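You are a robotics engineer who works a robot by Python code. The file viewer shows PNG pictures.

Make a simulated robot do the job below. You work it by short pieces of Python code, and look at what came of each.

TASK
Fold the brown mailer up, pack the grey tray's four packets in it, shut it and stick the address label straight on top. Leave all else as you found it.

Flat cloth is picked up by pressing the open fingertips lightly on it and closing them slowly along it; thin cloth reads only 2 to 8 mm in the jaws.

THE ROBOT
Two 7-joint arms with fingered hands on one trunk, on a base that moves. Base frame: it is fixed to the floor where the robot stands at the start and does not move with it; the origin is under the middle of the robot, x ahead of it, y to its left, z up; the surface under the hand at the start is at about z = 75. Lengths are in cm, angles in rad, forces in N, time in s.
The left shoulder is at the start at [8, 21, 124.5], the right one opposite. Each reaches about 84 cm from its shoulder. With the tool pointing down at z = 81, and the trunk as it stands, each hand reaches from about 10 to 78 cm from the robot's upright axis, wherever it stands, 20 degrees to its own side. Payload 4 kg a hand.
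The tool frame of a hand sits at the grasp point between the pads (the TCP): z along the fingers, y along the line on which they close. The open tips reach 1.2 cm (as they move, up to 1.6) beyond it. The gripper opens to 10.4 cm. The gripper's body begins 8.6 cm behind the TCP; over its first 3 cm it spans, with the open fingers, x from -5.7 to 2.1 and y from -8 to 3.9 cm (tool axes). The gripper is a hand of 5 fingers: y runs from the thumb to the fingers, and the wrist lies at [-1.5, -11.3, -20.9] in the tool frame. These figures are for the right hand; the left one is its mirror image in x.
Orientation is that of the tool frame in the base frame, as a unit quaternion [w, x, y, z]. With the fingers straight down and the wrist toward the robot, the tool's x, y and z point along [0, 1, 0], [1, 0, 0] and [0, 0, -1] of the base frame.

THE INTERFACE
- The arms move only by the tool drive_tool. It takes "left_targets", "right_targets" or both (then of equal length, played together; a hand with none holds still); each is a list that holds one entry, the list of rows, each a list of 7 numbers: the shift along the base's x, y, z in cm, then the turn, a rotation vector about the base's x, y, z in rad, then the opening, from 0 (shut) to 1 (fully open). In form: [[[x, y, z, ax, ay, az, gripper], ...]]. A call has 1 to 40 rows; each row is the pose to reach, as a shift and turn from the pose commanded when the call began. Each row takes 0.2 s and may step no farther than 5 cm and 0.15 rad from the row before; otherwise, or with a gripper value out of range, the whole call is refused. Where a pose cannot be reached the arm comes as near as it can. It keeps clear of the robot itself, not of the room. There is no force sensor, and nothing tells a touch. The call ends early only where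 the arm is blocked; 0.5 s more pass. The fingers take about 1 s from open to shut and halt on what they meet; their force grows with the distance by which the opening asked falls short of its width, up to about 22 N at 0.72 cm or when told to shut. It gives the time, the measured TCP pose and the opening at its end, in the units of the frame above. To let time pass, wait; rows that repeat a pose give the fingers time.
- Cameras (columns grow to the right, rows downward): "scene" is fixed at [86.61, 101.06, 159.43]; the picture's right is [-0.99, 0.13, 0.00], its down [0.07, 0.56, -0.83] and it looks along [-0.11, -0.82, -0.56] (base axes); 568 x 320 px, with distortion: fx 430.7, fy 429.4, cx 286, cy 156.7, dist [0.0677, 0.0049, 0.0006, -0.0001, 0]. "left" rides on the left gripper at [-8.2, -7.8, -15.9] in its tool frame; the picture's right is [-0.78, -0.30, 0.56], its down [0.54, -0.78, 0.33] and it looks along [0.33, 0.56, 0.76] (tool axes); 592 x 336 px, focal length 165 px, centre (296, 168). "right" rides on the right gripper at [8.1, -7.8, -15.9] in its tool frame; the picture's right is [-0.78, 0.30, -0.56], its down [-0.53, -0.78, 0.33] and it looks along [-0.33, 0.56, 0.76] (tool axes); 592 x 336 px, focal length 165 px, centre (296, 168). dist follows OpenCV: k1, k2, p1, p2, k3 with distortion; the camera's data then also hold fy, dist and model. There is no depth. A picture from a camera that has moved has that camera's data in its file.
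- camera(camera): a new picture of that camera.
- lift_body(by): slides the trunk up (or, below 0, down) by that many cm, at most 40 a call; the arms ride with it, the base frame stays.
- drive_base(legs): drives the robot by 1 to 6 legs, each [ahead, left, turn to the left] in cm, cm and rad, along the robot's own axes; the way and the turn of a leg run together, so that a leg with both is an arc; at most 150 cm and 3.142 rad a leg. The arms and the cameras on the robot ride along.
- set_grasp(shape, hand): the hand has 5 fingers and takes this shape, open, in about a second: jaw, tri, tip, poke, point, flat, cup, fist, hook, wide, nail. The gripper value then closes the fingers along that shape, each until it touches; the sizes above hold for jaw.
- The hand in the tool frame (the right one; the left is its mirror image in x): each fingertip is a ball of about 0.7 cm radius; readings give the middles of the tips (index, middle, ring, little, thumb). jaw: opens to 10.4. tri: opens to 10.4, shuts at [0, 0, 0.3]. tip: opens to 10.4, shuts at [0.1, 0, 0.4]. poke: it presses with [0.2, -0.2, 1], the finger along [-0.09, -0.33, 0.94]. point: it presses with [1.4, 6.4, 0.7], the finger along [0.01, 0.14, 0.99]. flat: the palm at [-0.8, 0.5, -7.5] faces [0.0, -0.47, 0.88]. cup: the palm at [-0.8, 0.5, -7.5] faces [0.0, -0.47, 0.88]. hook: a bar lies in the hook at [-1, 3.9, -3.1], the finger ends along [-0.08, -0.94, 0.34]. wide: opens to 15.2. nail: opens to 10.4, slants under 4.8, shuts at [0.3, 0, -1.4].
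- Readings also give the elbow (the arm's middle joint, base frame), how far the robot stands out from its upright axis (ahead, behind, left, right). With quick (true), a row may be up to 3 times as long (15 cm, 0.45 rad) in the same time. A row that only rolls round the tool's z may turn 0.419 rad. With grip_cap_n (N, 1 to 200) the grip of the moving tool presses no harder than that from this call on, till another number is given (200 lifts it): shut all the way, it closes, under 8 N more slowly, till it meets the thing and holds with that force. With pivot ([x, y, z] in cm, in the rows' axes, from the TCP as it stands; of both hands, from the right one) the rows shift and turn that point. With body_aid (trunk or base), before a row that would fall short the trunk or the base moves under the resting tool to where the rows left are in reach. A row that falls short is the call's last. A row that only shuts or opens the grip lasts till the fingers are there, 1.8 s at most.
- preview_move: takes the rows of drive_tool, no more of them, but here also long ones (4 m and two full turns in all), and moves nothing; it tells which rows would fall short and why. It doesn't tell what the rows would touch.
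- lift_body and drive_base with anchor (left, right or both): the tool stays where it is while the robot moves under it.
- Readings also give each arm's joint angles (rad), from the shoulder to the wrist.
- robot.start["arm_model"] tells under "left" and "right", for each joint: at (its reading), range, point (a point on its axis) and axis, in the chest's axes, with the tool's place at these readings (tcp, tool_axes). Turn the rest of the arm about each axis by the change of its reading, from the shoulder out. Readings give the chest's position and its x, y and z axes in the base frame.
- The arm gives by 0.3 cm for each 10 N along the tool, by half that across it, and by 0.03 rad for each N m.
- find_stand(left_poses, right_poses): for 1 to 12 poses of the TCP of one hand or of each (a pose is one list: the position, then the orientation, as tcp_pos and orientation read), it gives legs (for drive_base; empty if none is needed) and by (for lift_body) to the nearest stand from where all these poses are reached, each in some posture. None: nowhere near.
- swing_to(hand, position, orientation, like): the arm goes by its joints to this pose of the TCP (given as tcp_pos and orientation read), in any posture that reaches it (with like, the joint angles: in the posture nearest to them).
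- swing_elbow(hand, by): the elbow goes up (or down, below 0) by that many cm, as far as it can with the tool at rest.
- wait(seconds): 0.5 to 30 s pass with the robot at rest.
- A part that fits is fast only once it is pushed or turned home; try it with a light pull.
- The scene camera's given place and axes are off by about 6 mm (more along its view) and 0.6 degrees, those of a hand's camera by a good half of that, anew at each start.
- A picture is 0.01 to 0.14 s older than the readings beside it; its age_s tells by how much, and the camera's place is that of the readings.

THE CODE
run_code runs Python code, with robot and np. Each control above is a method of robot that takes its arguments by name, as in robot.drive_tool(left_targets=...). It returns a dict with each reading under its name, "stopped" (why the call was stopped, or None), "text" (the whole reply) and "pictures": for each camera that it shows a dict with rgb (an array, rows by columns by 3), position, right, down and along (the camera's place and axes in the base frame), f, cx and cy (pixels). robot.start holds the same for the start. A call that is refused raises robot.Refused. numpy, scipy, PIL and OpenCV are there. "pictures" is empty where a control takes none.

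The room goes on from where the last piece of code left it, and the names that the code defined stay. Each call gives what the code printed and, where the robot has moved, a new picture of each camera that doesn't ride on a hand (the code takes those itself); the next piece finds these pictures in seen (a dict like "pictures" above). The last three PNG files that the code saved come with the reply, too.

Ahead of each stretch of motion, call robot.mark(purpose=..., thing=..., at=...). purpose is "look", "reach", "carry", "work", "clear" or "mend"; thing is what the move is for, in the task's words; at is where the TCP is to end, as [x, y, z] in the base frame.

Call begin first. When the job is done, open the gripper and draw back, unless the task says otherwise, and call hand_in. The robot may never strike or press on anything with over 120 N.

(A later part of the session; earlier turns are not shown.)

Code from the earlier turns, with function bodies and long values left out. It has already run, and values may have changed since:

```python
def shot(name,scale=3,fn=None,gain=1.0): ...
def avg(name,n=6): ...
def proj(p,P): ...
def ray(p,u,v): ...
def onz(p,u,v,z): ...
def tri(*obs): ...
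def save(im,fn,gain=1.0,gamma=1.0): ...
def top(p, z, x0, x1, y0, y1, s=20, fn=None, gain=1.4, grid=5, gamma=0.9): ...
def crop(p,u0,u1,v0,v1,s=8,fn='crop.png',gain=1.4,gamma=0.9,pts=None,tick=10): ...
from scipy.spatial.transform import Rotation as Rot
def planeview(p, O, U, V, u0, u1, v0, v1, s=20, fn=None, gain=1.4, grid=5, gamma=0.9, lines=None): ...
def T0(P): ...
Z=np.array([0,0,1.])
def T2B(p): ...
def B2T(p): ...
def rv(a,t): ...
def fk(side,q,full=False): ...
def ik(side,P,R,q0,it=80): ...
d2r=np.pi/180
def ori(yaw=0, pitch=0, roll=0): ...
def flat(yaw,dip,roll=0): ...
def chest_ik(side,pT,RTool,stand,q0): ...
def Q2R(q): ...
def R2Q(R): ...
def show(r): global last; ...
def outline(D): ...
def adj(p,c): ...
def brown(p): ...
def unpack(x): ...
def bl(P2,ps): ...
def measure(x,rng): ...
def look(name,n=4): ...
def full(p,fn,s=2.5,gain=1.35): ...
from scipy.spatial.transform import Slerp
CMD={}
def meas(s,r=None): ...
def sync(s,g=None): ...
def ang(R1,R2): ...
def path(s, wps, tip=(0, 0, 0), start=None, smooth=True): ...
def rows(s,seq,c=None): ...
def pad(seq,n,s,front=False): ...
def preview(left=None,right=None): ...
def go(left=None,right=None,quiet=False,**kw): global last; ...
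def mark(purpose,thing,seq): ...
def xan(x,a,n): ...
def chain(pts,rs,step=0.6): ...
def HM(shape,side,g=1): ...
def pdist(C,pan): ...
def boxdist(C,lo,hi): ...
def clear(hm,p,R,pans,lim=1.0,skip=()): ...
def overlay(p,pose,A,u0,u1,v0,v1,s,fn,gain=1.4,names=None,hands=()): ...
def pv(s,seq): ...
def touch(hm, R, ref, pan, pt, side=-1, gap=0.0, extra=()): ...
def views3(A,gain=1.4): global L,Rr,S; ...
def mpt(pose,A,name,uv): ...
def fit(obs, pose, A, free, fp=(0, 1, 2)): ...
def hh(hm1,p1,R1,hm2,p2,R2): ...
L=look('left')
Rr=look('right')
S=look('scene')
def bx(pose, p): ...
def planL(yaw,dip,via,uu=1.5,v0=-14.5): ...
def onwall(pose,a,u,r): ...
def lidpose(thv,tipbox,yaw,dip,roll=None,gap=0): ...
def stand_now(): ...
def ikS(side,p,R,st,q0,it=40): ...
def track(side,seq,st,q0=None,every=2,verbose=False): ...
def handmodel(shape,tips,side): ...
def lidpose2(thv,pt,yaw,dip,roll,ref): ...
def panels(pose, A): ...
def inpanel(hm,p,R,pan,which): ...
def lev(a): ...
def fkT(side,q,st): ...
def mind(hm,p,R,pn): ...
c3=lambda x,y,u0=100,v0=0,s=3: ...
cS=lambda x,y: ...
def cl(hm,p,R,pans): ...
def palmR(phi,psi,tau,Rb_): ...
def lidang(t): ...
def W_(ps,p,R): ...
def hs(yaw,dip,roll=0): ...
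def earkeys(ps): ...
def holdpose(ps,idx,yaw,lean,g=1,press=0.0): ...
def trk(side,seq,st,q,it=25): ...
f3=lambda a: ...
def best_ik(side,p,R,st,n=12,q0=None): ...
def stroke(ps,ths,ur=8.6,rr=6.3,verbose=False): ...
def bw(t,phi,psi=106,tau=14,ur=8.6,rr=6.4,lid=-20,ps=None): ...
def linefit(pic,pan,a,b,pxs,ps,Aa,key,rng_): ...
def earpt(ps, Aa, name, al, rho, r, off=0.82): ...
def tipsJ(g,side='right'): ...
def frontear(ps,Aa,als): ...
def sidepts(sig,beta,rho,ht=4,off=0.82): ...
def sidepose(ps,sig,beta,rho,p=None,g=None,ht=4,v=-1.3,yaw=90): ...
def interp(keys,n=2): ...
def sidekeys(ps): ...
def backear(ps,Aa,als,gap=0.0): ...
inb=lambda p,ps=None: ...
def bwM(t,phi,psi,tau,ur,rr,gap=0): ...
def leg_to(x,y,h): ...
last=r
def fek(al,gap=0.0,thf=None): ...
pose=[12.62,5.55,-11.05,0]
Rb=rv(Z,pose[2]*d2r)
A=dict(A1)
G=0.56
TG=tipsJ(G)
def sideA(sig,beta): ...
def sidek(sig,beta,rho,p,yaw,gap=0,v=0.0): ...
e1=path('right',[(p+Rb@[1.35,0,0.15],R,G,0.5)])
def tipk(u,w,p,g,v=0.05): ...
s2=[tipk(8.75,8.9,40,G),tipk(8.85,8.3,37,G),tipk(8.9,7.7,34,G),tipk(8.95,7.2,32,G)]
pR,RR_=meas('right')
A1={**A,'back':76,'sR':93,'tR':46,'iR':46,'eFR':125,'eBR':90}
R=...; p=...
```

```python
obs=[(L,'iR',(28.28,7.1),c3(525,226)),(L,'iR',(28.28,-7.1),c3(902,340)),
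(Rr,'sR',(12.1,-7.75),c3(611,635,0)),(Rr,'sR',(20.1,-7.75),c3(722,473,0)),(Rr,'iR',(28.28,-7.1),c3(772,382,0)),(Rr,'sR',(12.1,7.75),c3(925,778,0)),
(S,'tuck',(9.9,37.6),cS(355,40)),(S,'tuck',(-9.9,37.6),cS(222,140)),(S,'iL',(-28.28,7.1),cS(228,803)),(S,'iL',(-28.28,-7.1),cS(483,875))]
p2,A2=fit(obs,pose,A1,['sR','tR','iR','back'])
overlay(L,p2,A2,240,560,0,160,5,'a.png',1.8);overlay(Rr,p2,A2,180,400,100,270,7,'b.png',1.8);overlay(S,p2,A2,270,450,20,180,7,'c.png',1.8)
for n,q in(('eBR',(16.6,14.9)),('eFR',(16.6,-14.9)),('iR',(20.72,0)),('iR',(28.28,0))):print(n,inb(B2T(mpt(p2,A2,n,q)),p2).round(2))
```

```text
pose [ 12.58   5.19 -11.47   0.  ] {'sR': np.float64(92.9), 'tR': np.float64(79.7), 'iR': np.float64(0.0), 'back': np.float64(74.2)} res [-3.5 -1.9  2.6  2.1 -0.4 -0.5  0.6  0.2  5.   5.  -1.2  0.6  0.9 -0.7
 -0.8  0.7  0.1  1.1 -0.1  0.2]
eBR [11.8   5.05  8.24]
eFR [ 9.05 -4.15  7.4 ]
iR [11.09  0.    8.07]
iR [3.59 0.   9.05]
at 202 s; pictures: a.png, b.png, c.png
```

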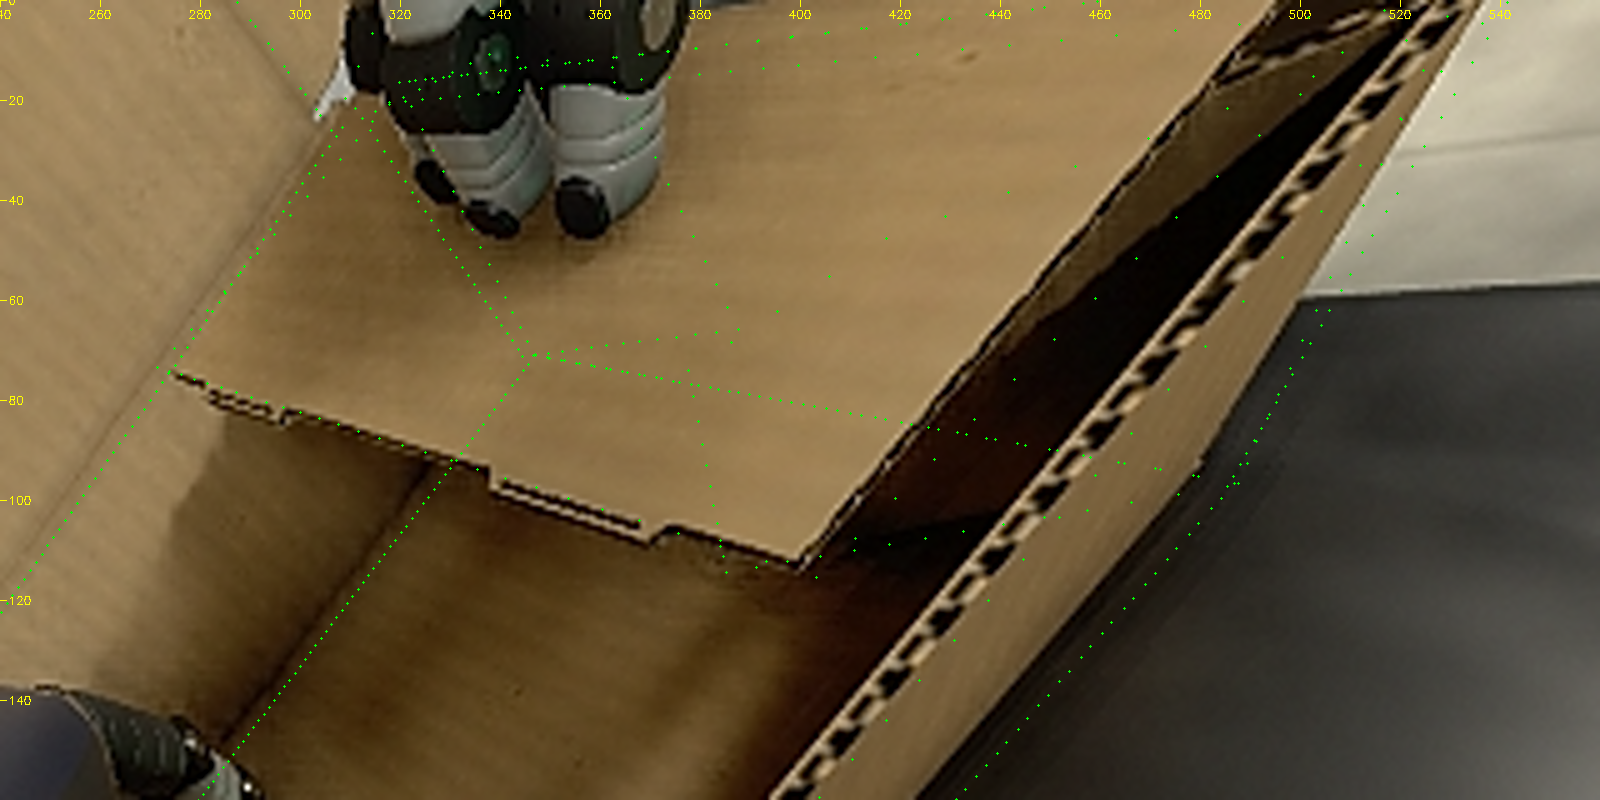

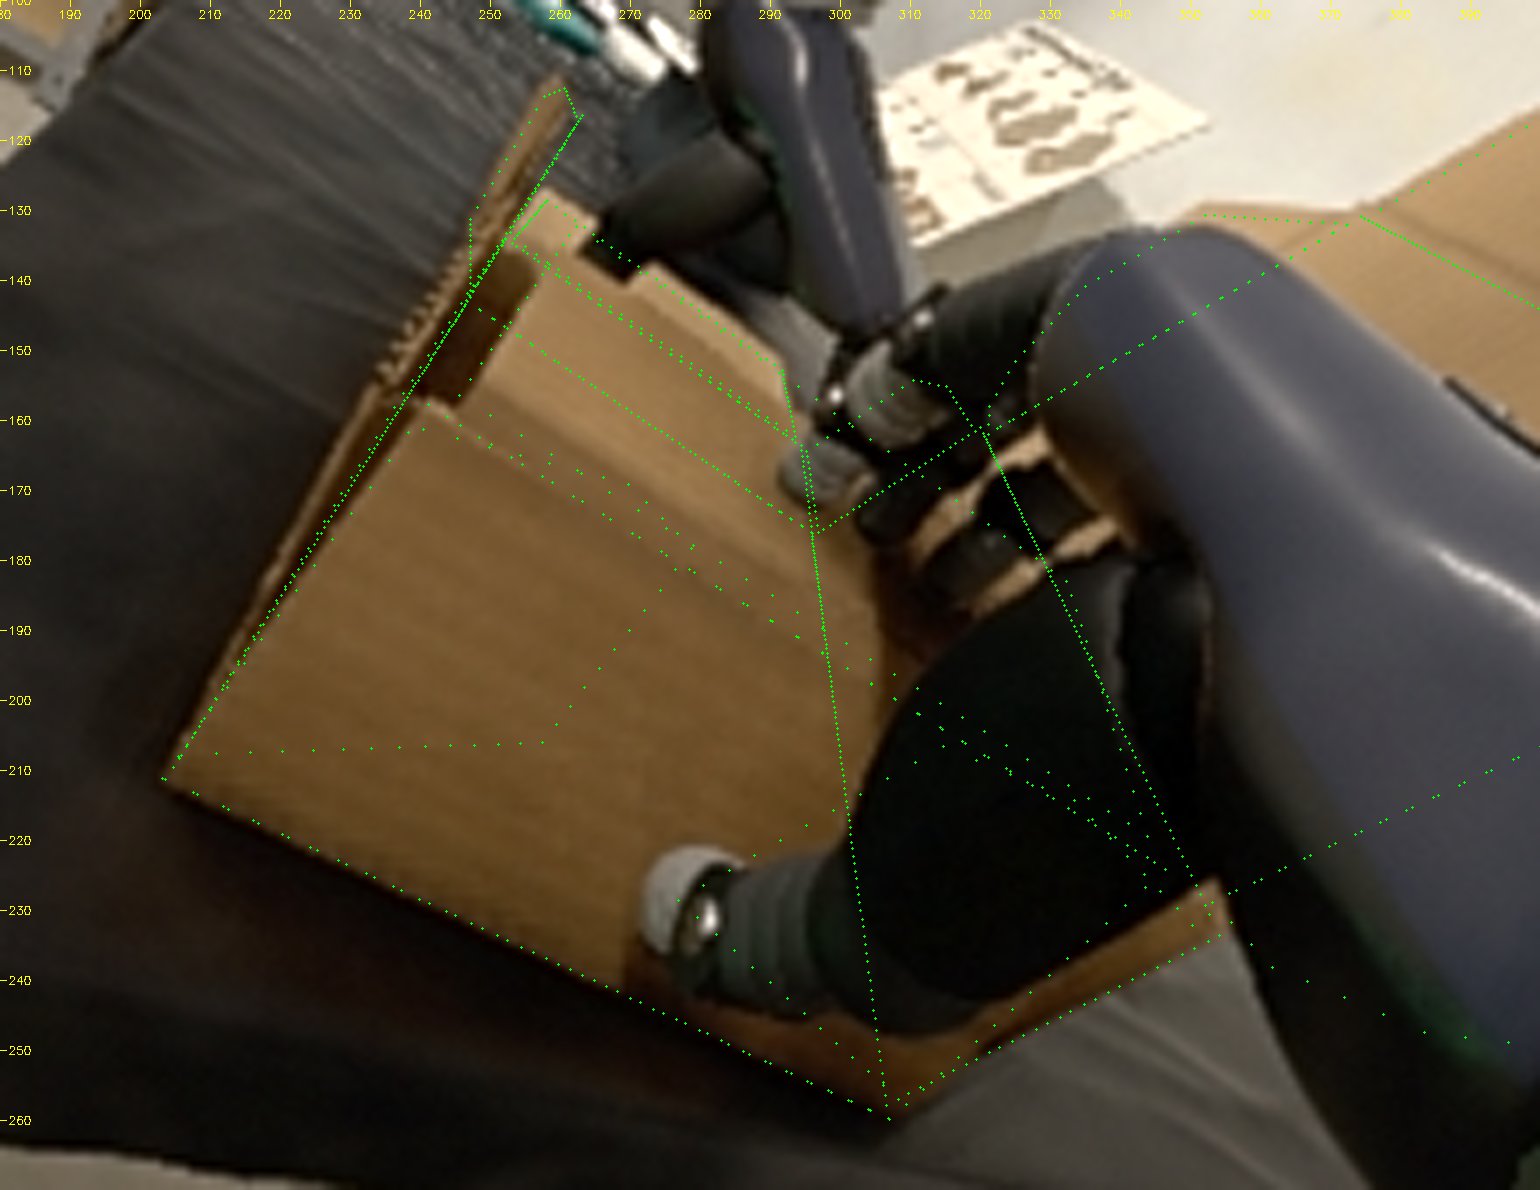

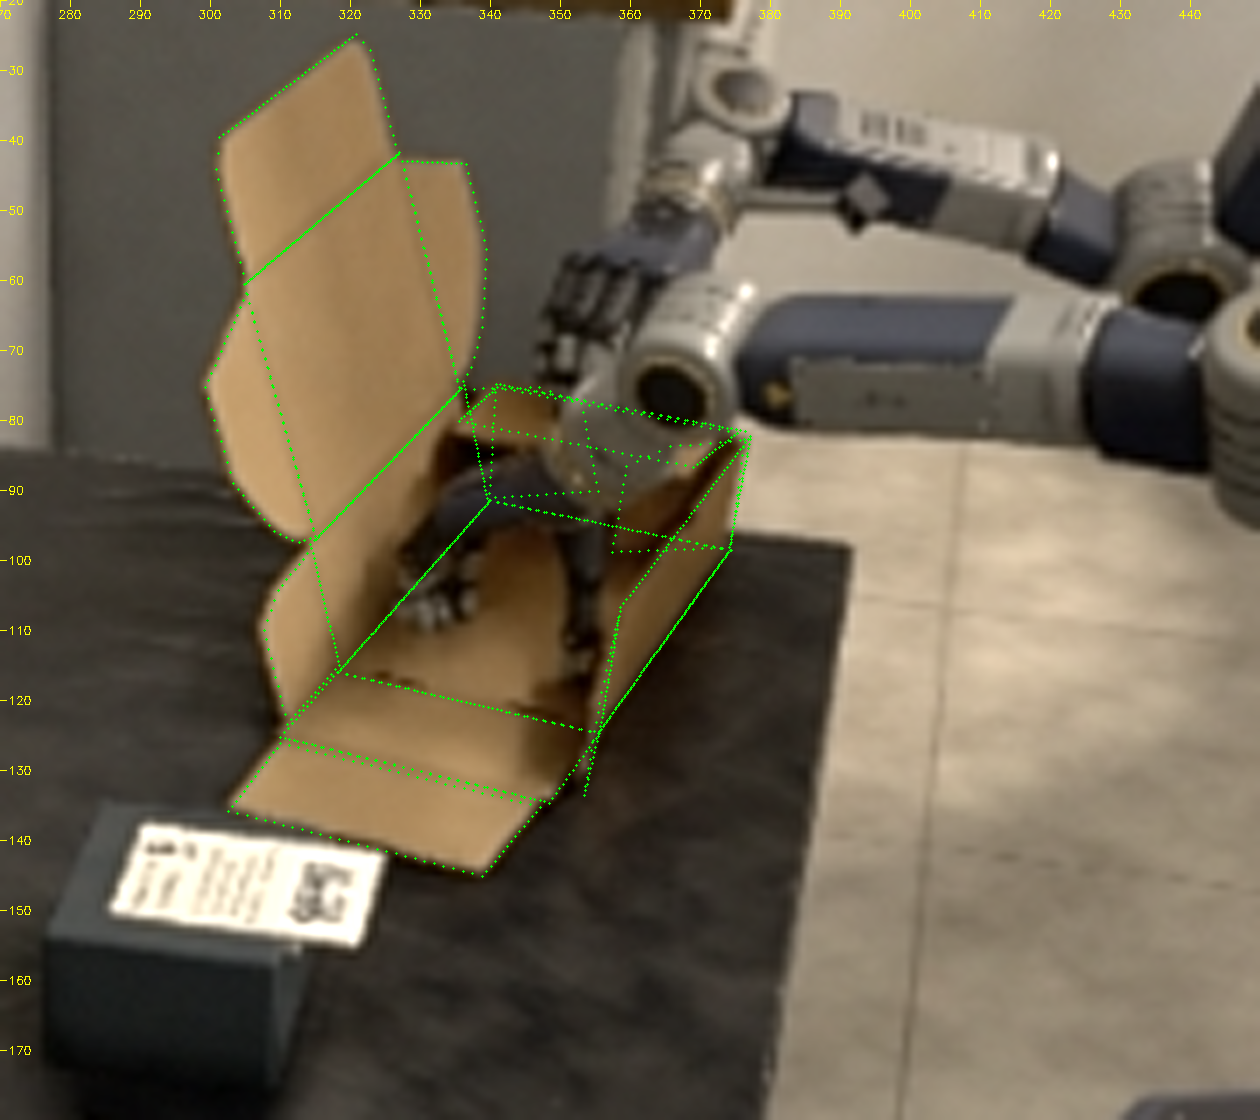

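```python
pose=[12.6,5.35,-11.3,0];Rb=rv(Z,pose[2]*d2r)
A.update(back=75,lid=-3,sR=93,tR=50,iR=35,eFR=125,eBR=92,eFL=-10)
print(sorted(set(HM('jaw','left',0.5)[1])))
def hl(psi,dip,roll=0):
    a,d=psi*d2r,dip*d2r;z=np.array([np.cos(a)*np.cos(d),np.sin(a)*np.cos(d),-np.sin(d)]);y=np.array([-np.sin(a),np.cos(a),0]);x=np.cross(y,z)
    return rv(z,roll*d2r)@np.c_[x,y,z]
print(hl(35,35,10).round(2))
def bel(al,psi,dip,roll,g,d,h,gap=0.0,back=None):
    R=Rb@hl(psi,dip,roll);hm=HM('jaw','left',g);pn=panels(pose,{**A,'back':back or A['back'],'eBL':al})
    Sx,lab=hm;m=np.isin(lab,['index','middle','ring','little'])
    p=touch((Sx[m],lab[m]),R,tipsJ(g,'left')[0],pn['eBL'],(-11.8-d,7.7+h),gap=gap)
    return [p,R,float(g)],hm,pn
hmR_=HM('jaw','right',G)
for args in [(0,25,30,0,.6,5,4.8),(0,35,30,0,.6,5,4.8),(0,30,38,0,.7,5,4.8),(30,42,35,0,.6,4.8,4.8),(60,60,40,0,.6,4.5,4.8),(90,72,45,0,.6,4.5,4.8),(120,72,45,0,.6,5,4.5),(150,70,45,0,.5,5.8,4.2),(150,60,45,0,.5,5.8,4.2),(100,85,48,0,.3,4,5)]:
    k,hm,pn=bel(*args)
    tp=k[0]+tipsJ(k[2],'left')@k[1].T
    Rp,t,_=pn['eBL'];q=(tp-t)@Rp
    print(args,'tcp',inb(k[0]).round(1),'tips(d,h,n)',[(round(-a-11.8,1),round(b-7.7,1),round(c,1)) for a,b,c in q.tolist()],clear(hm,k[0],k[1],pn,1.5),hh(hm,k[0],k[1],hmR_,*meas('right')))
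    print('   ',pv('left',[k]))
```

```text
[np.str_('cam'), np.str_('index'), np.str_('little'), np.str_('middle'), np.str_('palm'), np.str_('ring'), np.str_('thumb'), np.str_('wrist')]
[[-0.56 -0.48  0.67]
 [-0.18  0.86  0.47]
 [-0.81  0.14 -0.57]]
(0, 25, 30, 0, 0.6, 5, 4.8) tcp [-15.7   6.5   3.9] tips(d,h,n) [(5.0, 4.8, -1.3), (5.7, 3.3, -1.4), (6.8, 2.0, -1.3), (8.7, 1.2, -0.5), (2.1, 2.5, 5.5)] ['eBL-index 0.0', 'sL-little 0.5', 'tL-little 0.7', 'iL-little 0.7', 'table-little 0.5'] thumb/middle 22.1
    left hand would fall short: row 1 (row 1: joint 4 at its end (1 is at the shoulder); short by 5.6 cm and 0.541 rad; the last pose is in reach with the trunk moved by -10.0 cm; with body_aid the robot looks for a place from which the rows are in reach)
(0, 35, 30, 0, 0.6, 5, 4.8) tcp [-15.1   7.2   3.8] tips(d,h,n) [(5.0, 4.8, -1.8), (5.7, 3.2, -1.8), (6.7, 1.9, -1.5), (8.4, 1.1, -0.4), (0.9, 2.6, 4.4)] ['eBL-index 0.0', 'sL-little 0.3', 'tL-little 0.5', 'iL-little 0.6', 'table-little 0.3'] thumb/middle 21.1
    left hand would fall short: row 1 (row 1: joint 4 at its end (1 is at the shoulder); short by 0.6 cm and 0.052 rad; the last pose is in reach with the trunk moved by -5.0 cm; with body_aid the robot looks for a place from which the rows are in reach)
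(0, 30, 38, 0, 0.7, 5, 4.8) tcp [-15.2   6.6   3.9] tips(d,h,n) [(5.0, 4.8, -1.8), (5.9, 3.3, -1.6), (7.1, 2.2, -1.3), (9.0, 1.7, -0.2), (1.0, 2.4, 5.7)] ['eBL-index 0.0', 'sL-little 1.0', 'tL-little 1.0', 'iL-little 1.0', 'table-little 1.0'] thumb/middle 21.0
    left hand would fall short: row 1 (row 1: joint 4 at its end (1 is at the shoulder); short by 0.6 cm and 0.052 rad; the last pose is in reach with the trunk moved by -5.0 cm; with body_aid the robot looks for a place from which the rows are in reach)
(30, 42, 35, 0, 0.6, 4.8, 4.8) tcp [-14.3   4.1   4.8] tips(d,h,n) [(4.8, 4.8, -0.8), (5.5, 3.3, -1.0), (6.6, 2.0, -1.1), (8.7, 1.3, -0.6), (3.4, 2.8, 6.6)] ['eFL-palm 1.5', 'eBL-index 0.0', 'sL-little 1.4', 'tL-little 1.4'] thumb/middle 19.5
    every row is in reach
(60, 60, 40, 0, 0.6, 4.5, 4.8) tcp [-11.8   3.1   5.3] tips(d,h,n) [(4.5, 4.8, -0.8), (5.2, 3.3, -1.0), (6.3, 2.0, -1.3), (8.5, 1.4, -1.2), (4.7, 3.3, 6.8)] ['front-palm 1.2', 'eFL-palm 0.6', 'eBL-index 0.0'] thumb/middle 16.2
    every row is in reach
(90, 72, 45, 0, 0.6, 4.5, 4.8) tcp [-9.2  2.8  5.6] tips(d,h,n) [(4.5, 4.8, -0.8), (5.2, 3.3, -1.2), (6.3, 2.1, -1.7), (8.4, 1.6, -2.3), (7.2, 3.7, 6.4)] ['front-palm 0.8', 'eFL-palm 1.1', 'eBL-index 0.0'] thumb/middle 13.3
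    every row is in reach
(120, 72, 45, 0, 0.6, 5, 4.5) tcp [-6.6  2.5  5.4] tips(d,h,n) [(5.0, 4.5, -0.8), (5.5, 3.0, -1.5), (6.1, 1.8, -2.5), (7.6, 1.3, -4.1), (10.9, 3.4, 4.1)] ['front-palm 0.5', 'eFL-palm 1.4', 'eBL-index 0.0'] thumb/middle 10.8
    every row is in reach
(150, 70, 45, 0, 0.5, 5.8, 4.2) tcp [-4.3  3.5  4.8] tips(d,h,n) [(5.8, 4.2, -0.8), (5.8, 2.7, -1.7), (5.8, 1.5, -2.9), (6.2, 1.0, -4.9), (12.4, 3.1, 0.0)] ['front-palm 0.6', 'eBL-index 0.0'] thumb/middle 9.2
    every row is in reach
(150, 60, 45, 0, 0.5, 5.8, 4.2) tcp [-4.7  3.1  4.8] tips(d,h,n) [(5.8, 4.2, -0.8), (5.6, 2.7, -1.7), (5.4, 1.6, -2.9), (5.4, 1.1, -5.0), (12.4, 2.9, -1.1)] ['front-palm 0.6', 'eBL-index 0.0'] thumb/middle 9.9
    every row is in reach
(100, 85, 48, 0, 0.3, 4, 5) tcp [-9.7  4.2  5.8] tips(d,h,n) [(4.0, 5.0, -0.8), (4.9, 3.6, -1.1), (6.0, 2.4, -1.5), (7.9, 1.9, -2.1), (5.6, 4.4, 3.5)] ['eBL-index 0.0'] wrist/index 10.5
    every row is in reach
at 202 s; pictures: scene
```

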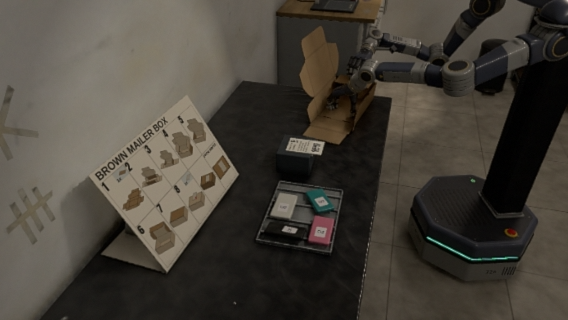

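```python
def shoulder(s):
    c=np.array(last['chest position']);ax=np.array(last['chest axes'])
    return B2T(c+ax[0]*8+ax[1]*(21 if s=='left' else -21))
print([k for k in last.keys()])
def wd(s,k):
    w=k[0]+k[1]@np.array([1.5 if s=='left' else -1.5,-11.3,-20.9]);return np.linalg.norm(w-shoulder(s))
try:
    print(shoulder('left'),wd('left',CMD['left']))
    for args in [(0,35,30,0,.6,5,4.8),(30,42,35,0,.6,4.8,4.8)]:print(wd('left',bel(*args)[0]))
    res=[]
    for psi in(35,45,55):
      for dip in(28,36,44):
        for roll in(0,15,30):
          for g in(.6,.9):
            for d in (5.5,6.3):
              k,hm,pn=bel(0,psi,dip,roll,g,d,5.0)
              tp=k[0]+tipsJ(g,'left')@k[1].T;Rp,t,_=pn['eBL'];q=(tp-t)@Rp
              c=clear(hm,k[0],k[1],pn,0.7,skip=('eBL',))
              if not c: res.append((round(wd('left',k),1),psi,dip,roll,g,d,q[:,2].round(1).tolist()))
    for r in sorted(res)[:25]:print(r)
except Exception as e: print(repr(e))
```

```text
['stopped', 'text', 'clock', 'left_tcp_pos', 'left_orientation', 'left_gripper_width', 'left_shape', 'left_fingertips', 'left_joint angles', 'left_elbow', 'right_tcp_pos', 'right_orientation', 'right_gripper_width', 'right_shape', 'right_fingertips', 'right_joint angles', 'right_elbow', "right joints allow a turn about the tool's z of", 'trunk travel left (down, up)', 'robot x, y, heading', 'stands out', 'chest position', 'chest axes', 'pictures']
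[  3.10379796 -55.70826059  36.4304    ] 54.74537425691473
60.47155033396491
54.8697028988467
(np.float64(56.1), 55, 44, 0, 0.9, 6.3, [-2.7, -2.1, -1.3, 0.8, 3.6])
(np.float64(56.3), 55, 44, 0, 0.9, 5.5, [-3.1, -2.5, -1.7, 0.4, 3.2])
(np.float64(56.4), 55, 36, 0, 0.6, 6.3, [-1.8, -1.4, -0.7, 1.0, 2.7])
(np.float64(56.6), 55, 44, 0, 0.6, 6.3, [-2.0, -1.4, -0.6, 1.2, 2.6])
(np.float64(56.7), 45, 44, 0, 0.9, 6.3, [-2.2, -1.8, -1.1, 0.7, 5.5])
(np.float64(56.7), 55, 44, 15, 0.6, 5.5, [-1.9, -1.6, -1.1, 0.5, 3.1])
(np.float64(56.7), 55, 44, 15, 0.6, 6.3, [-1.6, -1.3, -0.7, 0.9, 3.5])
(np.float64(56.8), 45, 44, 0, 0.9, 5.5, [-2.6, -2.2, -1.5, 0.3, 5.0])
(np.float64(56.8), 55, 44, 0, 0.6, 5.5, [-2.5, -1.9, -1.1, 0.8, 2.1])
(np.float64(57.2), 45, 36, 0, 0.9, 6.3, [-2.4, -2.1, -1.6, 0.1, 5.2])
(np.float64(57.3), 45, 44, 0, 0.6, 6.3, [-1.4, -0.9, -0.2, 1.4, 4.2])
(np.float64(57.5), 45, 36, 0, 0.9, 5.5, [-3.1, -2.8, -2.3, -0.5, 4.5])
(np.float64(57.5), 45, 44, 0, 0.6, 5.5, [-1.9, -1.5, -0.8, 0.8, 3.6])
(np.float64(57.6), 45, 36, 0, 0.6, 6.3, [-1.4, -1.1, -0.5, 1.0, 4.1])
(np.float64(57.8), 45, 36, 0, 0.6, 5.5, [-1.9, -1.6, -1.1, 0.4, 3.6])
(np.float64(57.8), 45, 44, 15, 0.9, 6.3, [-2.2, -2.1, -1.8, -0.2, 5.9])
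(np.float64(57.9), 45, 44, 15, 0.9, 5.5, [-2.7, -2.6, -2.2, -0.6, 5.4])
(np.float64(58.2), 45, 44, 15, 0.6, 5.5, [-1.6, -1.5, -1.1, 0.2, 4.2])
(np.float64(58.3), 35, 44, 0, 0.9, 5.5, [-2.2, -1.9, -1.4, 0.1, 6.6])
(np.float64(58.3), 35, 44, 0, 0.9, 6.3, [-1.8, -1.6, -1.1, 0.5, 6.9])
(np.float64(58.3), 45, 44, 15, 0.6, 6.3, [-1.3, -1.2, -0.8, 0.5, 4.5])
(np.float64(59.0), 35, 36, 0, 0.9, 6.3, [-1.9, -1.7, -1.4, 0.1, 6.8])
(np.float64(59.1), 35, 44, 0, 0.6, 5.5, [-1.5, -1.2, -0.7, 0.6, 4.8])
(np.float64(59.1), 35, 44, 0, 0.6, 6.3, [-1.1, -0.8, -0.3, 1.0, 5.2])
(np.float64(59.1), 45, 36, 15, 0.6, 5.5, [-1.8, -1.8, -1.6, -0.4, 3.8])
at 202 s; pictures: none, as the robot has not moved
```

```python
def KB(p,R,g): return [bx(pose,p),Rb@R,g]
def wp(k,v=2.5,n=None): return (k[0],k[1],k[2],v) if n is None else (k[0],k[1],k[2],v,n)
def chk(s,seq,pn,lim=1.0,other=None,shape='jaw',skip=(),every=1):
    for i,k in enumerate(seq):
        if i%every and i!=len(seq)-1: continue
        hm=HM(shape,s,k[2]);p_=pn[i] if isinstance(pn,list) else pn
        print(i,inb(k[0]).round(1),'wd %.1f'%wd(s,k),clear(hm,k[0],k[1],p_,lim,skip),hh(hm,k[0],k[1],*other) if other else '')
kA=bel(0,46,42,0,.6,5.9,5.1,gap=0.6)[0]
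print(inb(kA[0]))
Rm=Slerp([0,1],Rot.from_matrix([Rb.T@CMD['left'][1],hl(47,43)]))
aL=path('left',[wp(KB((-7,-0.4,4.5),Rm(0.12).as_matrix(),.68),2.5),wp(KB((-14,0.6,7),Rm(0.62).as_matrix(),.6),3),wp(KB((-20,4,6.6),hl(47,43),.6),2.6),wp(KB((-19.3,7.2,5.6),hl(47,42),.6),2.0),wp(kA,1.6)])
pn=panels(pose,A)
chk('left',aL,pn,1.6,(hmR_,*meas('right')))
print(pv('left',aL))
```

```text
[-15.40653107   8.25558822   4.07554331]
0 [-6.2 -0.6  3.1] wd 54.2 [] palm/middle 11.8
1 [-7.2 -0.4  4.6] wd 53.9 [] index/ring 13.4
2 [-8.3 -0.2  5.4] wd 53.6 [] index/ring 15.2
3 [-9.5 -0.   6. ] wd 53.3 [] index/ring 16.8
4 [-10.9   0.1   6.5] wd 53.0 [] thumb/index 18.3
5 [-12.2   0.2   6.8] wd 52.8 [] thumb/index 19.1
6 [-13.6   0.5   7. ] wd 52.8 [] thumb/index 20.0
7 [-15.1   0.9   7. ] wd 53.0 [] thumb/index 21.0
8 [-16.9   1.5   6.9] wd 53.5 [] thumb/index 22.4
9 [-18.6   2.3   6.8] wd 54.3 [] thumb/middle 23.7
10 [-19.8   3.4   6.7] wd 55.0 [] thumb/middle 24.5
11 [-20.    5.    6.4] wd 56.2 [] thumb/middle 24.7
12 [-19.5   7.    5.7] wd 57.9 [] thumb/ring 24.5
13 [-18.5   7.5   5.2] wd 58.1 ['eBL-index 1.4'] thumb/ring 23.7
14 [-17.1   7.9   4.6] wd 58.1 ['eBL-middle 1.0'] thumb/ring 22.5
15 [-15.4   8.3   4.1] wd 58.0 ['eBL-ring 0.6', 'sL-little 1.4', 'tL-little 1.3', 'iL-little 1.2', 'table-little 1.4'] thumb/ring 21.0
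every row is in reach
at 202 s; pictures: scene
```

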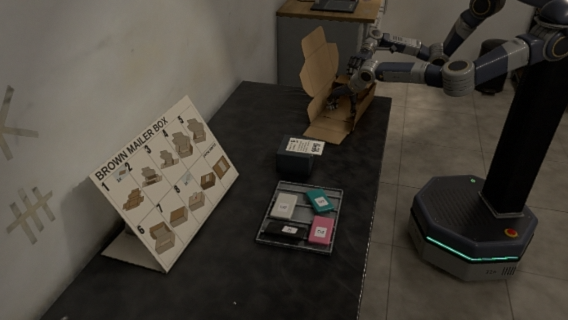

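```python
r0=CMD['right'];rR=[[r0[0]+Z*0.35,r0[1],r0[2]],[r0[0]+Z*0.7,r0[1],r0[2]]]
mark('reach','brown mailer: left back ear, to hold the back wall upright',aL)
go(left=aL,right=rR)
def views(A,l=(100,592,0,336,3),r=(0,492,0,336,3),s=(270,450,20,180,7),g=1.6):
    global L,Rr,S
    L=look('left');Rr=look('right');S=look('scene')
    overlay(L,pose,A,*l,'a.png',g);overlay(Rr,pose,A,*r,'b.png',g);overlay(S,pose,A,*s,'c.png',1.8)
def tipsB(s):
    p,R=meas(s);return np.array([inb(p+R@np.array(t)) for t in last[s+'_fingertips']]).round(2)
views(A,r=(150,450,80,290,5));print(tipsB('right'),tipsB('left'))
```

```text
stopped: None t 205.2
left [-0.96 16.48  4.03] y [-0.56  0.83 -0.  ] z [ 0.62  0.42 -0.67] w 6.26 q [ 0.08  1.16 -1.29  0.44  1.6  -0.34  0.56] elb [-10. -32.  24.]
right [24.16  2.51  7.6 ] y [-0.82  0.15  0.56] z [-0.54  0.12 -0.83] w 5.82 q [ 0.85  0.59 -0.69  1.33  1.52 -1.3  -1.24] elb [ 51. -29.  10.]
left err [-0.07  0.02 -0.05] 0.008 tips [[-0.72, 3.87, 0.38], [1.16, 3.89, 0.4], [2.71, 3.93, 0.0], [4.27, 4.08, -1.21], [0.04, -3.93, 0.3]]
right err [-0.25  0.34  1.27] 0.035 tips [[0.57, 3.68, 0.44], [-1.14, 3.75, 0.38], [-2.78, 3.7, 0.15], [-4.25, 3.95, -1.19], [-0.04, -3.74, 0.33]]
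[[ 8.6  -1.12  9.28]
 [ 8.57  0.59  9.39]
 [ 8.73  2.23  9.57]
 [ 9.27  3.69 10.84]
 [14.82 -0.44  5.24]] [[-17.71  11.51   4.3 ]
 [-18.59  10.64   2.89]
 [-19.54   9.71   1.99]
 [-21.     8.42   1.64]
 [-12.52   5.65   3.81]]
at 205 s; pictures: scene, a.png, b.png, c.png
```

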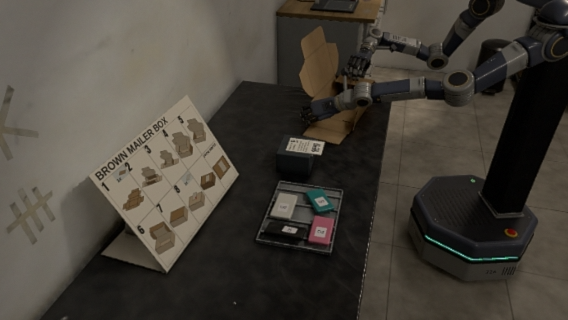

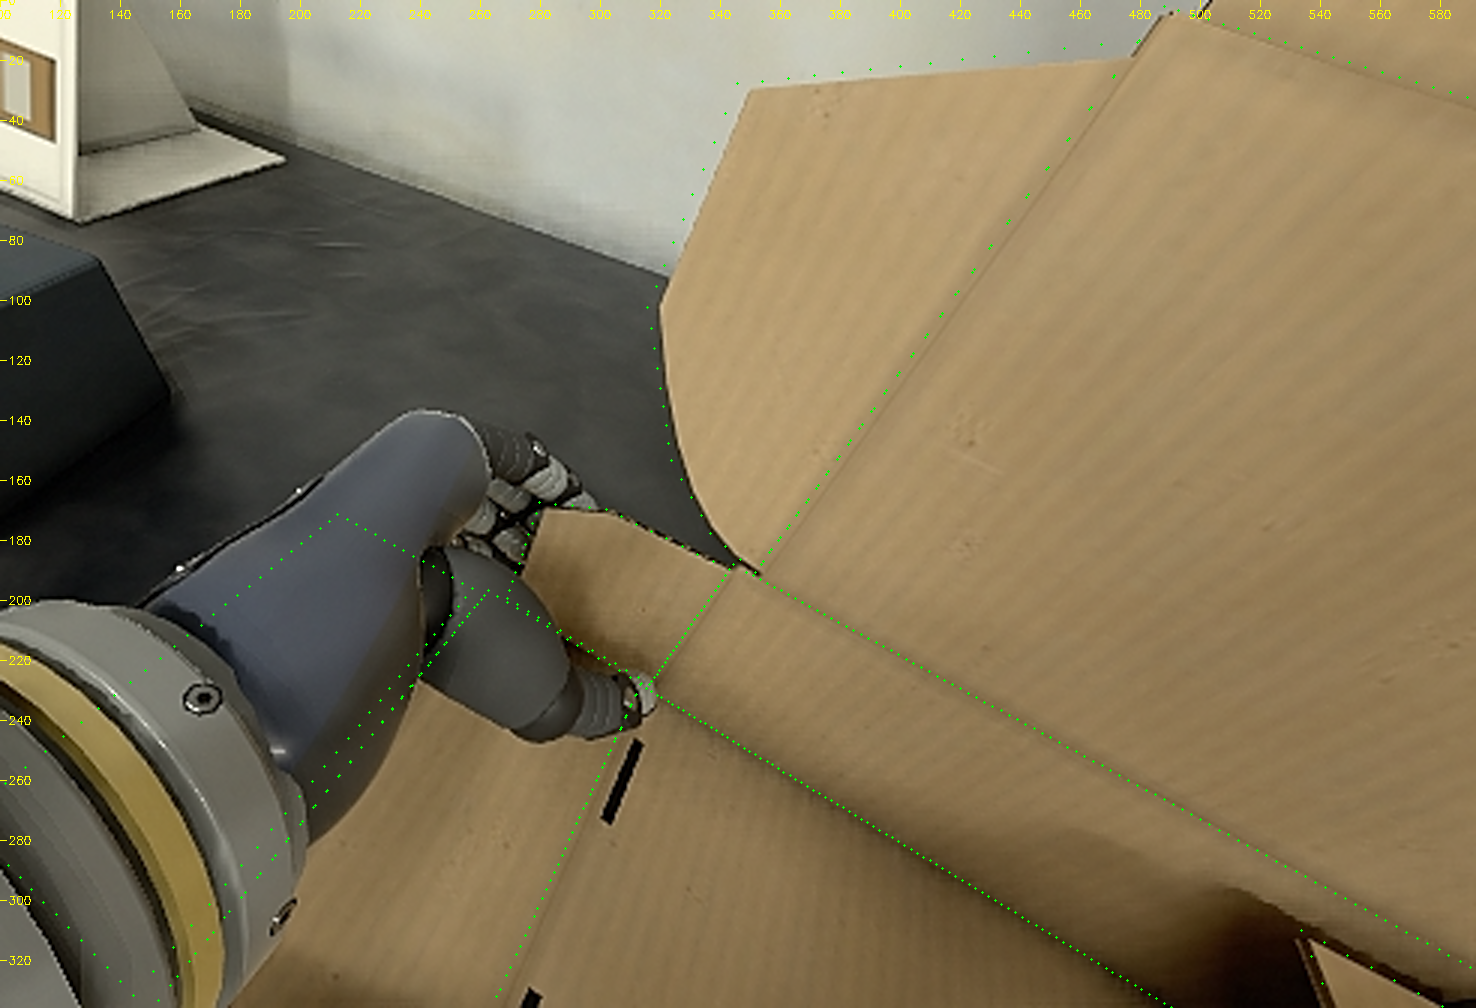

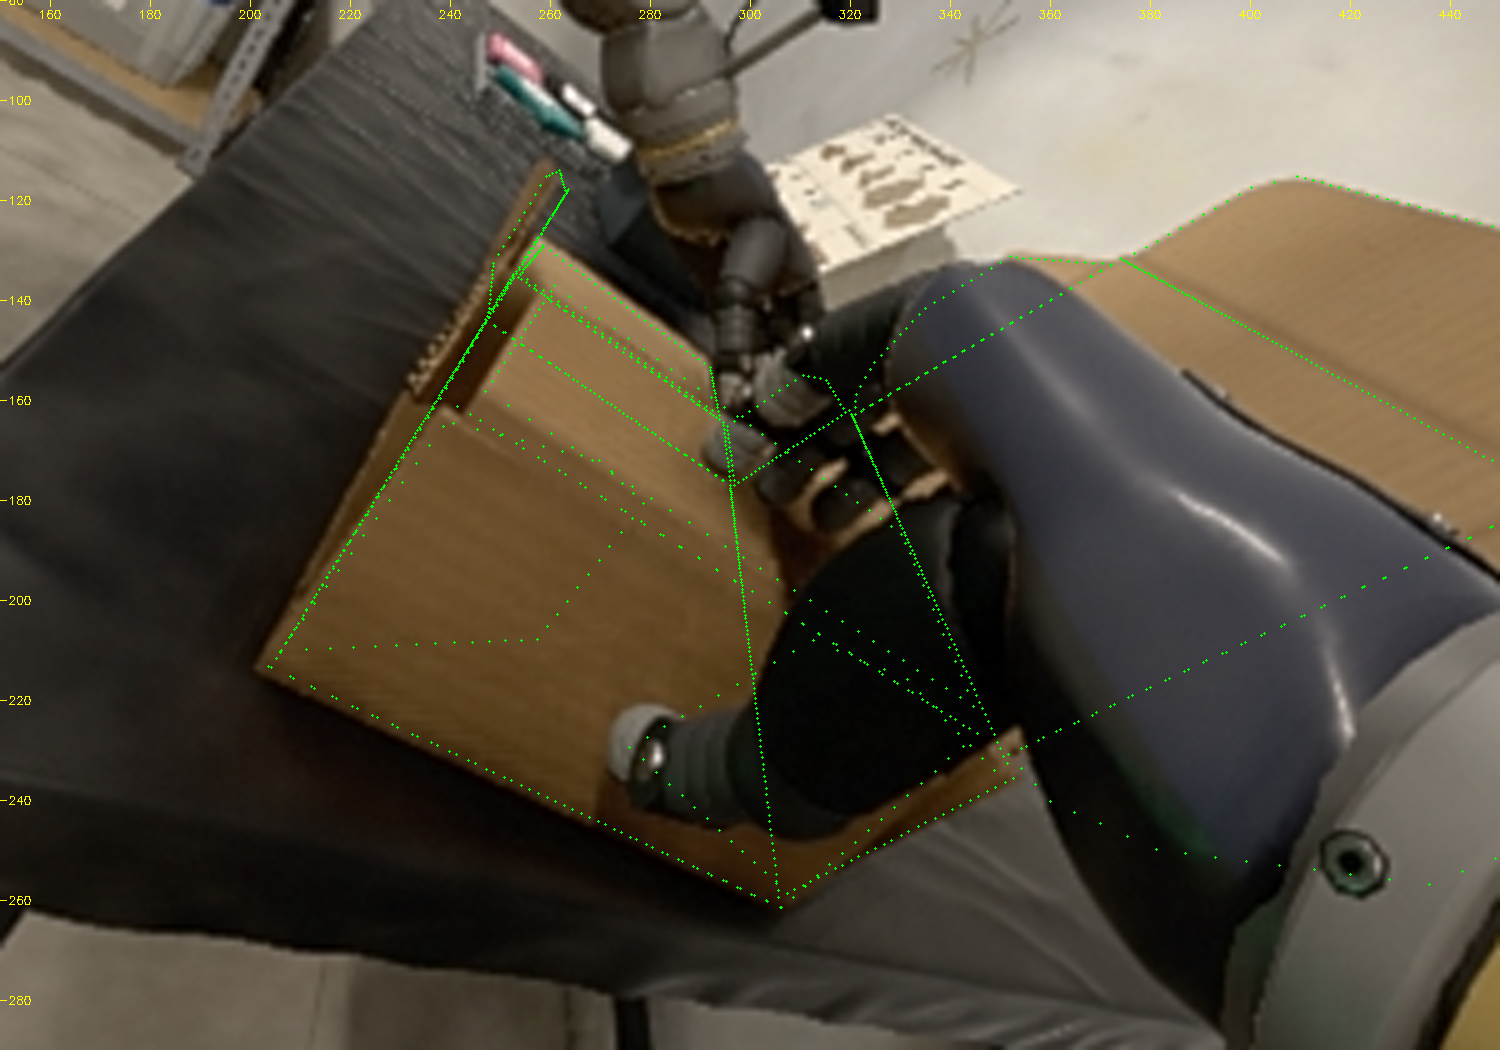

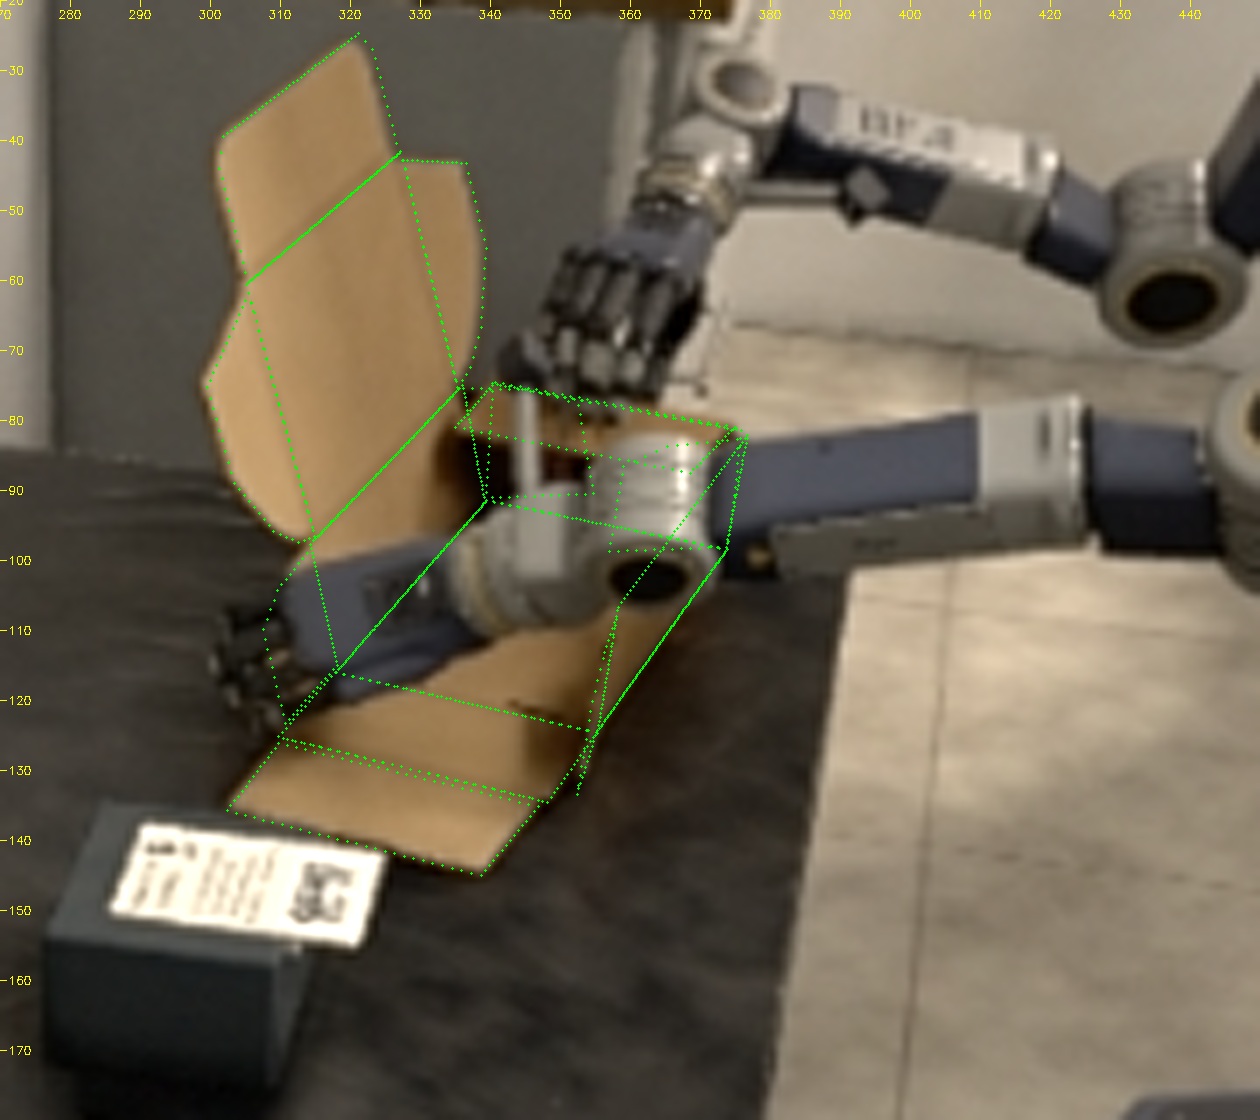

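```python
def belk(al):
    I=lambda xs,ys:float(np.interp(al,xs,ys))
    return bel(al,I([0,30,60,90,150],[46,50,62,72,70]),I([0,40,90,120],[42,43,49,51]),0,I([0,120,155],[.6,.6,.5]),I([0,30,60,100,150],[5.9,5.0,4.5,4.5,5.7]),I([0,60,150],[5.1,4.8,4.3]))
als=[4,12,22,34,46,58,70,82,94,106,118,130,140,148,153]
ks=[belk(a) for a in als]
sw=[k[0] for k in ks]
chk('left',sw,[k[2] for k in ks],1.6,(hmR_,*meas('right')))
for (k,hm,pn),a in zip(ks,als):
    tp=k[0]+tipsJ(k[2],'left')@k[1].T;Rp,t,_=pn['eBL'];q=(tp-t)@Rp
    print(a,[(round(-x-11.8,1),round(y-7.7,1),round(z,1)) for x,y,z in q.tolist()])
print(pv('left',sw))
```

```text
0 [-15.4   7.2   4.4] wd 56.6 ['eBL-ring 0.0', 'tL-little 1.5', 'iL-little 1.5'] thumb/ring 20.6
1 [-15.2   6.3   4.6] wd 55.5 ['eBL-ring 0.0'] thumb/middle 20.2
2 [-14.7   5.2   4.8] wd 54.1 ['eBL-ring 0.0'] thumb/middle 19.5
3 [-13.8   4.2   5.1] wd 52.4 ['eBL-ring 0.0'] thumb/middle 18.5
4 [-12.9   3.6   5.2] wd 51.0 ['eBL-index 0.0'] thumb/middle 17.3
5 [-11.9   3.2   5.3] wd 50.1 ['eBL-index 0.0'] thumb/middle 16.1
6 [-10.9   2.9   5.4] wd 49.6 ['front-palm 1.5', 'eFL-palm 1.6', 'eBL-index 0.0'] thumb/middle 15.1
7 [-9.9  2.7  5.5] wd 49.5 ['front-palm 1.3', 'eFL-palm 1.5', 'eBL-index 0.0'] thumb/middle 14.0
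8 [-8.9  2.7  5.5] wd 49.6 ['front-palm 1.4', 'eBL-index 0.0'] cam/middle 12.8
9 [-7.9  2.5  5.5] wd 49.5 ['front-palm 1.4', 'eBL-index 0.0'] thumb/middle 11.9
10 [-6.8  2.4  5.4] wd 49.4 ['front-palm 1.5', 'eBL-index 0.0'] thumb/middle 10.9
11 [-5.8  2.6  5.3] wd 49.6 ['front-palm 1.6', 'eBL-index 0.0'] thumb/middle 10.1
12 [-5.1  3.   5.2] wd 49.9 ['eBL-index 0.0'] thumb/middle 9.4
13 [-4.5  3.4  5. ] wd 50.4 ['eBL-index 0.0'] thumb/middle 9.0
14 [-4.2  3.8  4.9] wd 50.7 ['eBL-index 0.0'] thumb/middle 8.8
4 [(5.8, 5.1, -1.7), (6.6, 3.6, -1.3), (7.6, 2.4, -0.7), (9.2, 2.0, 0.8), (0.9, 3.2, 4.0)]
12 [(5.5, 5.0, -1.5), (6.4, 3.6, -1.3), (7.5, 2.4, -0.8), (9.2, 1.9, 0.5), (1.4, 3.2, 4.7)]
22 [(5.2, 5.0, -1.3), (6.1, 3.5, -1.1), (7.3, 2.3, -0.8), (9.2, 1.9, 0.2), (2.1, 3.2, 5.6)]
34 [(4.9, 4.9, -1.0), (5.8, 3.5, -0.9), (7.0, 2.3, -0.8), (9.1, 1.8, -0.1), (2.9, 3.2, 6.3)]
46 [(4.7, 4.9, -0.8), (5.6, 3.4, -0.9), (6.8, 2.2, -0.9), (8.9, 1.8, -0.4), (3.6, 3.3, 6.7)]
58 [(4.5, 4.8, -0.8), (5.4, 3.3, -0.9), (6.6, 2.2, -1.1), (8.8, 1.7, -0.9), (4.4, 3.4, 6.8)]
70 [(4.5, 4.7, -0.8), (5.4, 3.3, -1.0), (6.6, 2.1, -1.3), (8.8, 1.7, -1.4), (5.4, 3.5, 6.8)]
82 [(4.5, 4.7, -0.8), (5.4, 3.2, -1.1), (6.5, 2.1, -1.6), (8.7, 1.8, -2.0), (6.5, 3.5, 6.6)]
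94 [(4.5, 4.6, -0.8), (5.3, 3.2, -1.3), (6.4, 2.1, -1.9), (8.5, 1.8, -2.6), (7.7, 3.6, 6.2)]
106 [(4.6, 4.5, -0.8), (5.4, 3.1, -1.4), (6.3, 2.0, -2.3), (8.2, 1.8, -3.5), (9.3, 3.5, 5.3)]
118 [(4.9, 4.5, -0.8), (5.5, 3.1, -1.6), (6.3, 2.0, -2.7), (7.9, 1.8, -4.2), (10.8, 3.4, 4.2)]
130 [(5.2, 4.4, -0.8), (5.6, 3.0, -1.7), (6.1, 1.9, -2.9), (7.3, 1.7, -4.8), (11.8, 3.4, 2.6)]
140 [(5.5, 4.4, -0.8), (5.7, 3.0, -1.8), (6.0, 1.9, -3.1), (6.8, 1.6, -5.1), (12.2, 3.3, 1.3)]
148 [(5.7, 4.3, -0.8), (5.7, 2.9, -1.8), (5.8, 1.9, -3.1), (6.4, 1.6, -5.2), (12.4, 3.3, 0.3)]
153 [(5.7, 4.3, -0.8), (5.7, 2.9, -1.8), (5.7, 1.8, -3.1), (6.0, 1.6, -5.3), (12.4, 3.3, -0.4)]
every row is in reach
at 205 s; pictures: scene
```

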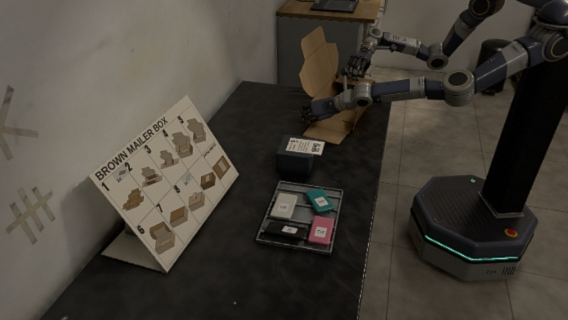

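```python
kB,hm,pn=bel(98,86,50,0,.26,3.7,5.1)
back_=path('left',[wp(bel(125,77,51,0,.42,4.6,4.7)[0],1.5),wp(kB,1.4)],start=sw[-1])
chk('left',back_,panels(pose,{**A,'eBL':98}),1.6,skip=('eBL',))
seq=sw+[sw[-1]]+back_
print(pv('left',seq))
mark('work','brown mailer: left back ear',seq)
go(left=seq)
A['eBL']=98
views(A,r=(150,450,80,290,5));print(tipsB('right'),tipsB('left'))
```

```text
0 [-5.5  3.6  5.2] wd 50.8 [] 
1 [-6.7  3.5  5.5] wd 50.9 [] 
2 [-7.9  3.6  5.6] wd 51.3 [] 
3 [-9.   3.9  5.7] wd 52.1 [] 
4 [-10.1   4.5   5.8] wd 53.1 [] 
every row is in reach
stopped: None t 210.6
left [ 3.69 11.87  5.78] y [-0.96  0.27  0.  ] z [ 0.17  0.62 -0.77] w 2.66 q [-0.07  1.15 -1.35  0.83  0.21 -1.15  2.35] elb [ -6. -30.  24.]
right [24.28  2.33  7.62] y [-0.82  0.15  0.56] z [-0.55  0.12 -0.83] w 5.77 q [ 0.85  0.58 -0.69  1.33  1.52 -1.3  -1.25] elb [ 51. -29.  10.]
left err [ 0.1   0.1  -0.02] 0.002 tips [[-0.6, 2.11, 0.36], [1.18, 2.04, 0.37], [2.78, 2.14, -0.04], [4.18, 2.32, -1.13], [-0.03, -2.24, 0.26]]
right err [-0.14  0.16  1.29] 0.035 tips [[0.48, 3.65, 0.46], [-1.1, 3.54, 0.35], [-2.78, 3.7, 0.15], [-4.25, 3.95, -1.19], [-0.04, -3.74, 0.33]]
[[ 8.76 -1.19  9.27]
 [ 8.91  0.39  9.32]
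 [ 8.88  2.07  9.59]
 [ 9.41  3.53 10.86]
 [14.97 -0.58  5.26]] [[-12.08   5.49   5.89]
 [-12.1    4.13   4.74]
 [-12.31   2.65   4.03]
 [-12.61   0.89   3.96]
 [ -7.77   4.68   5.6 ]]
at 211 s; pictures: scene, a.png, b.png, c.png
```

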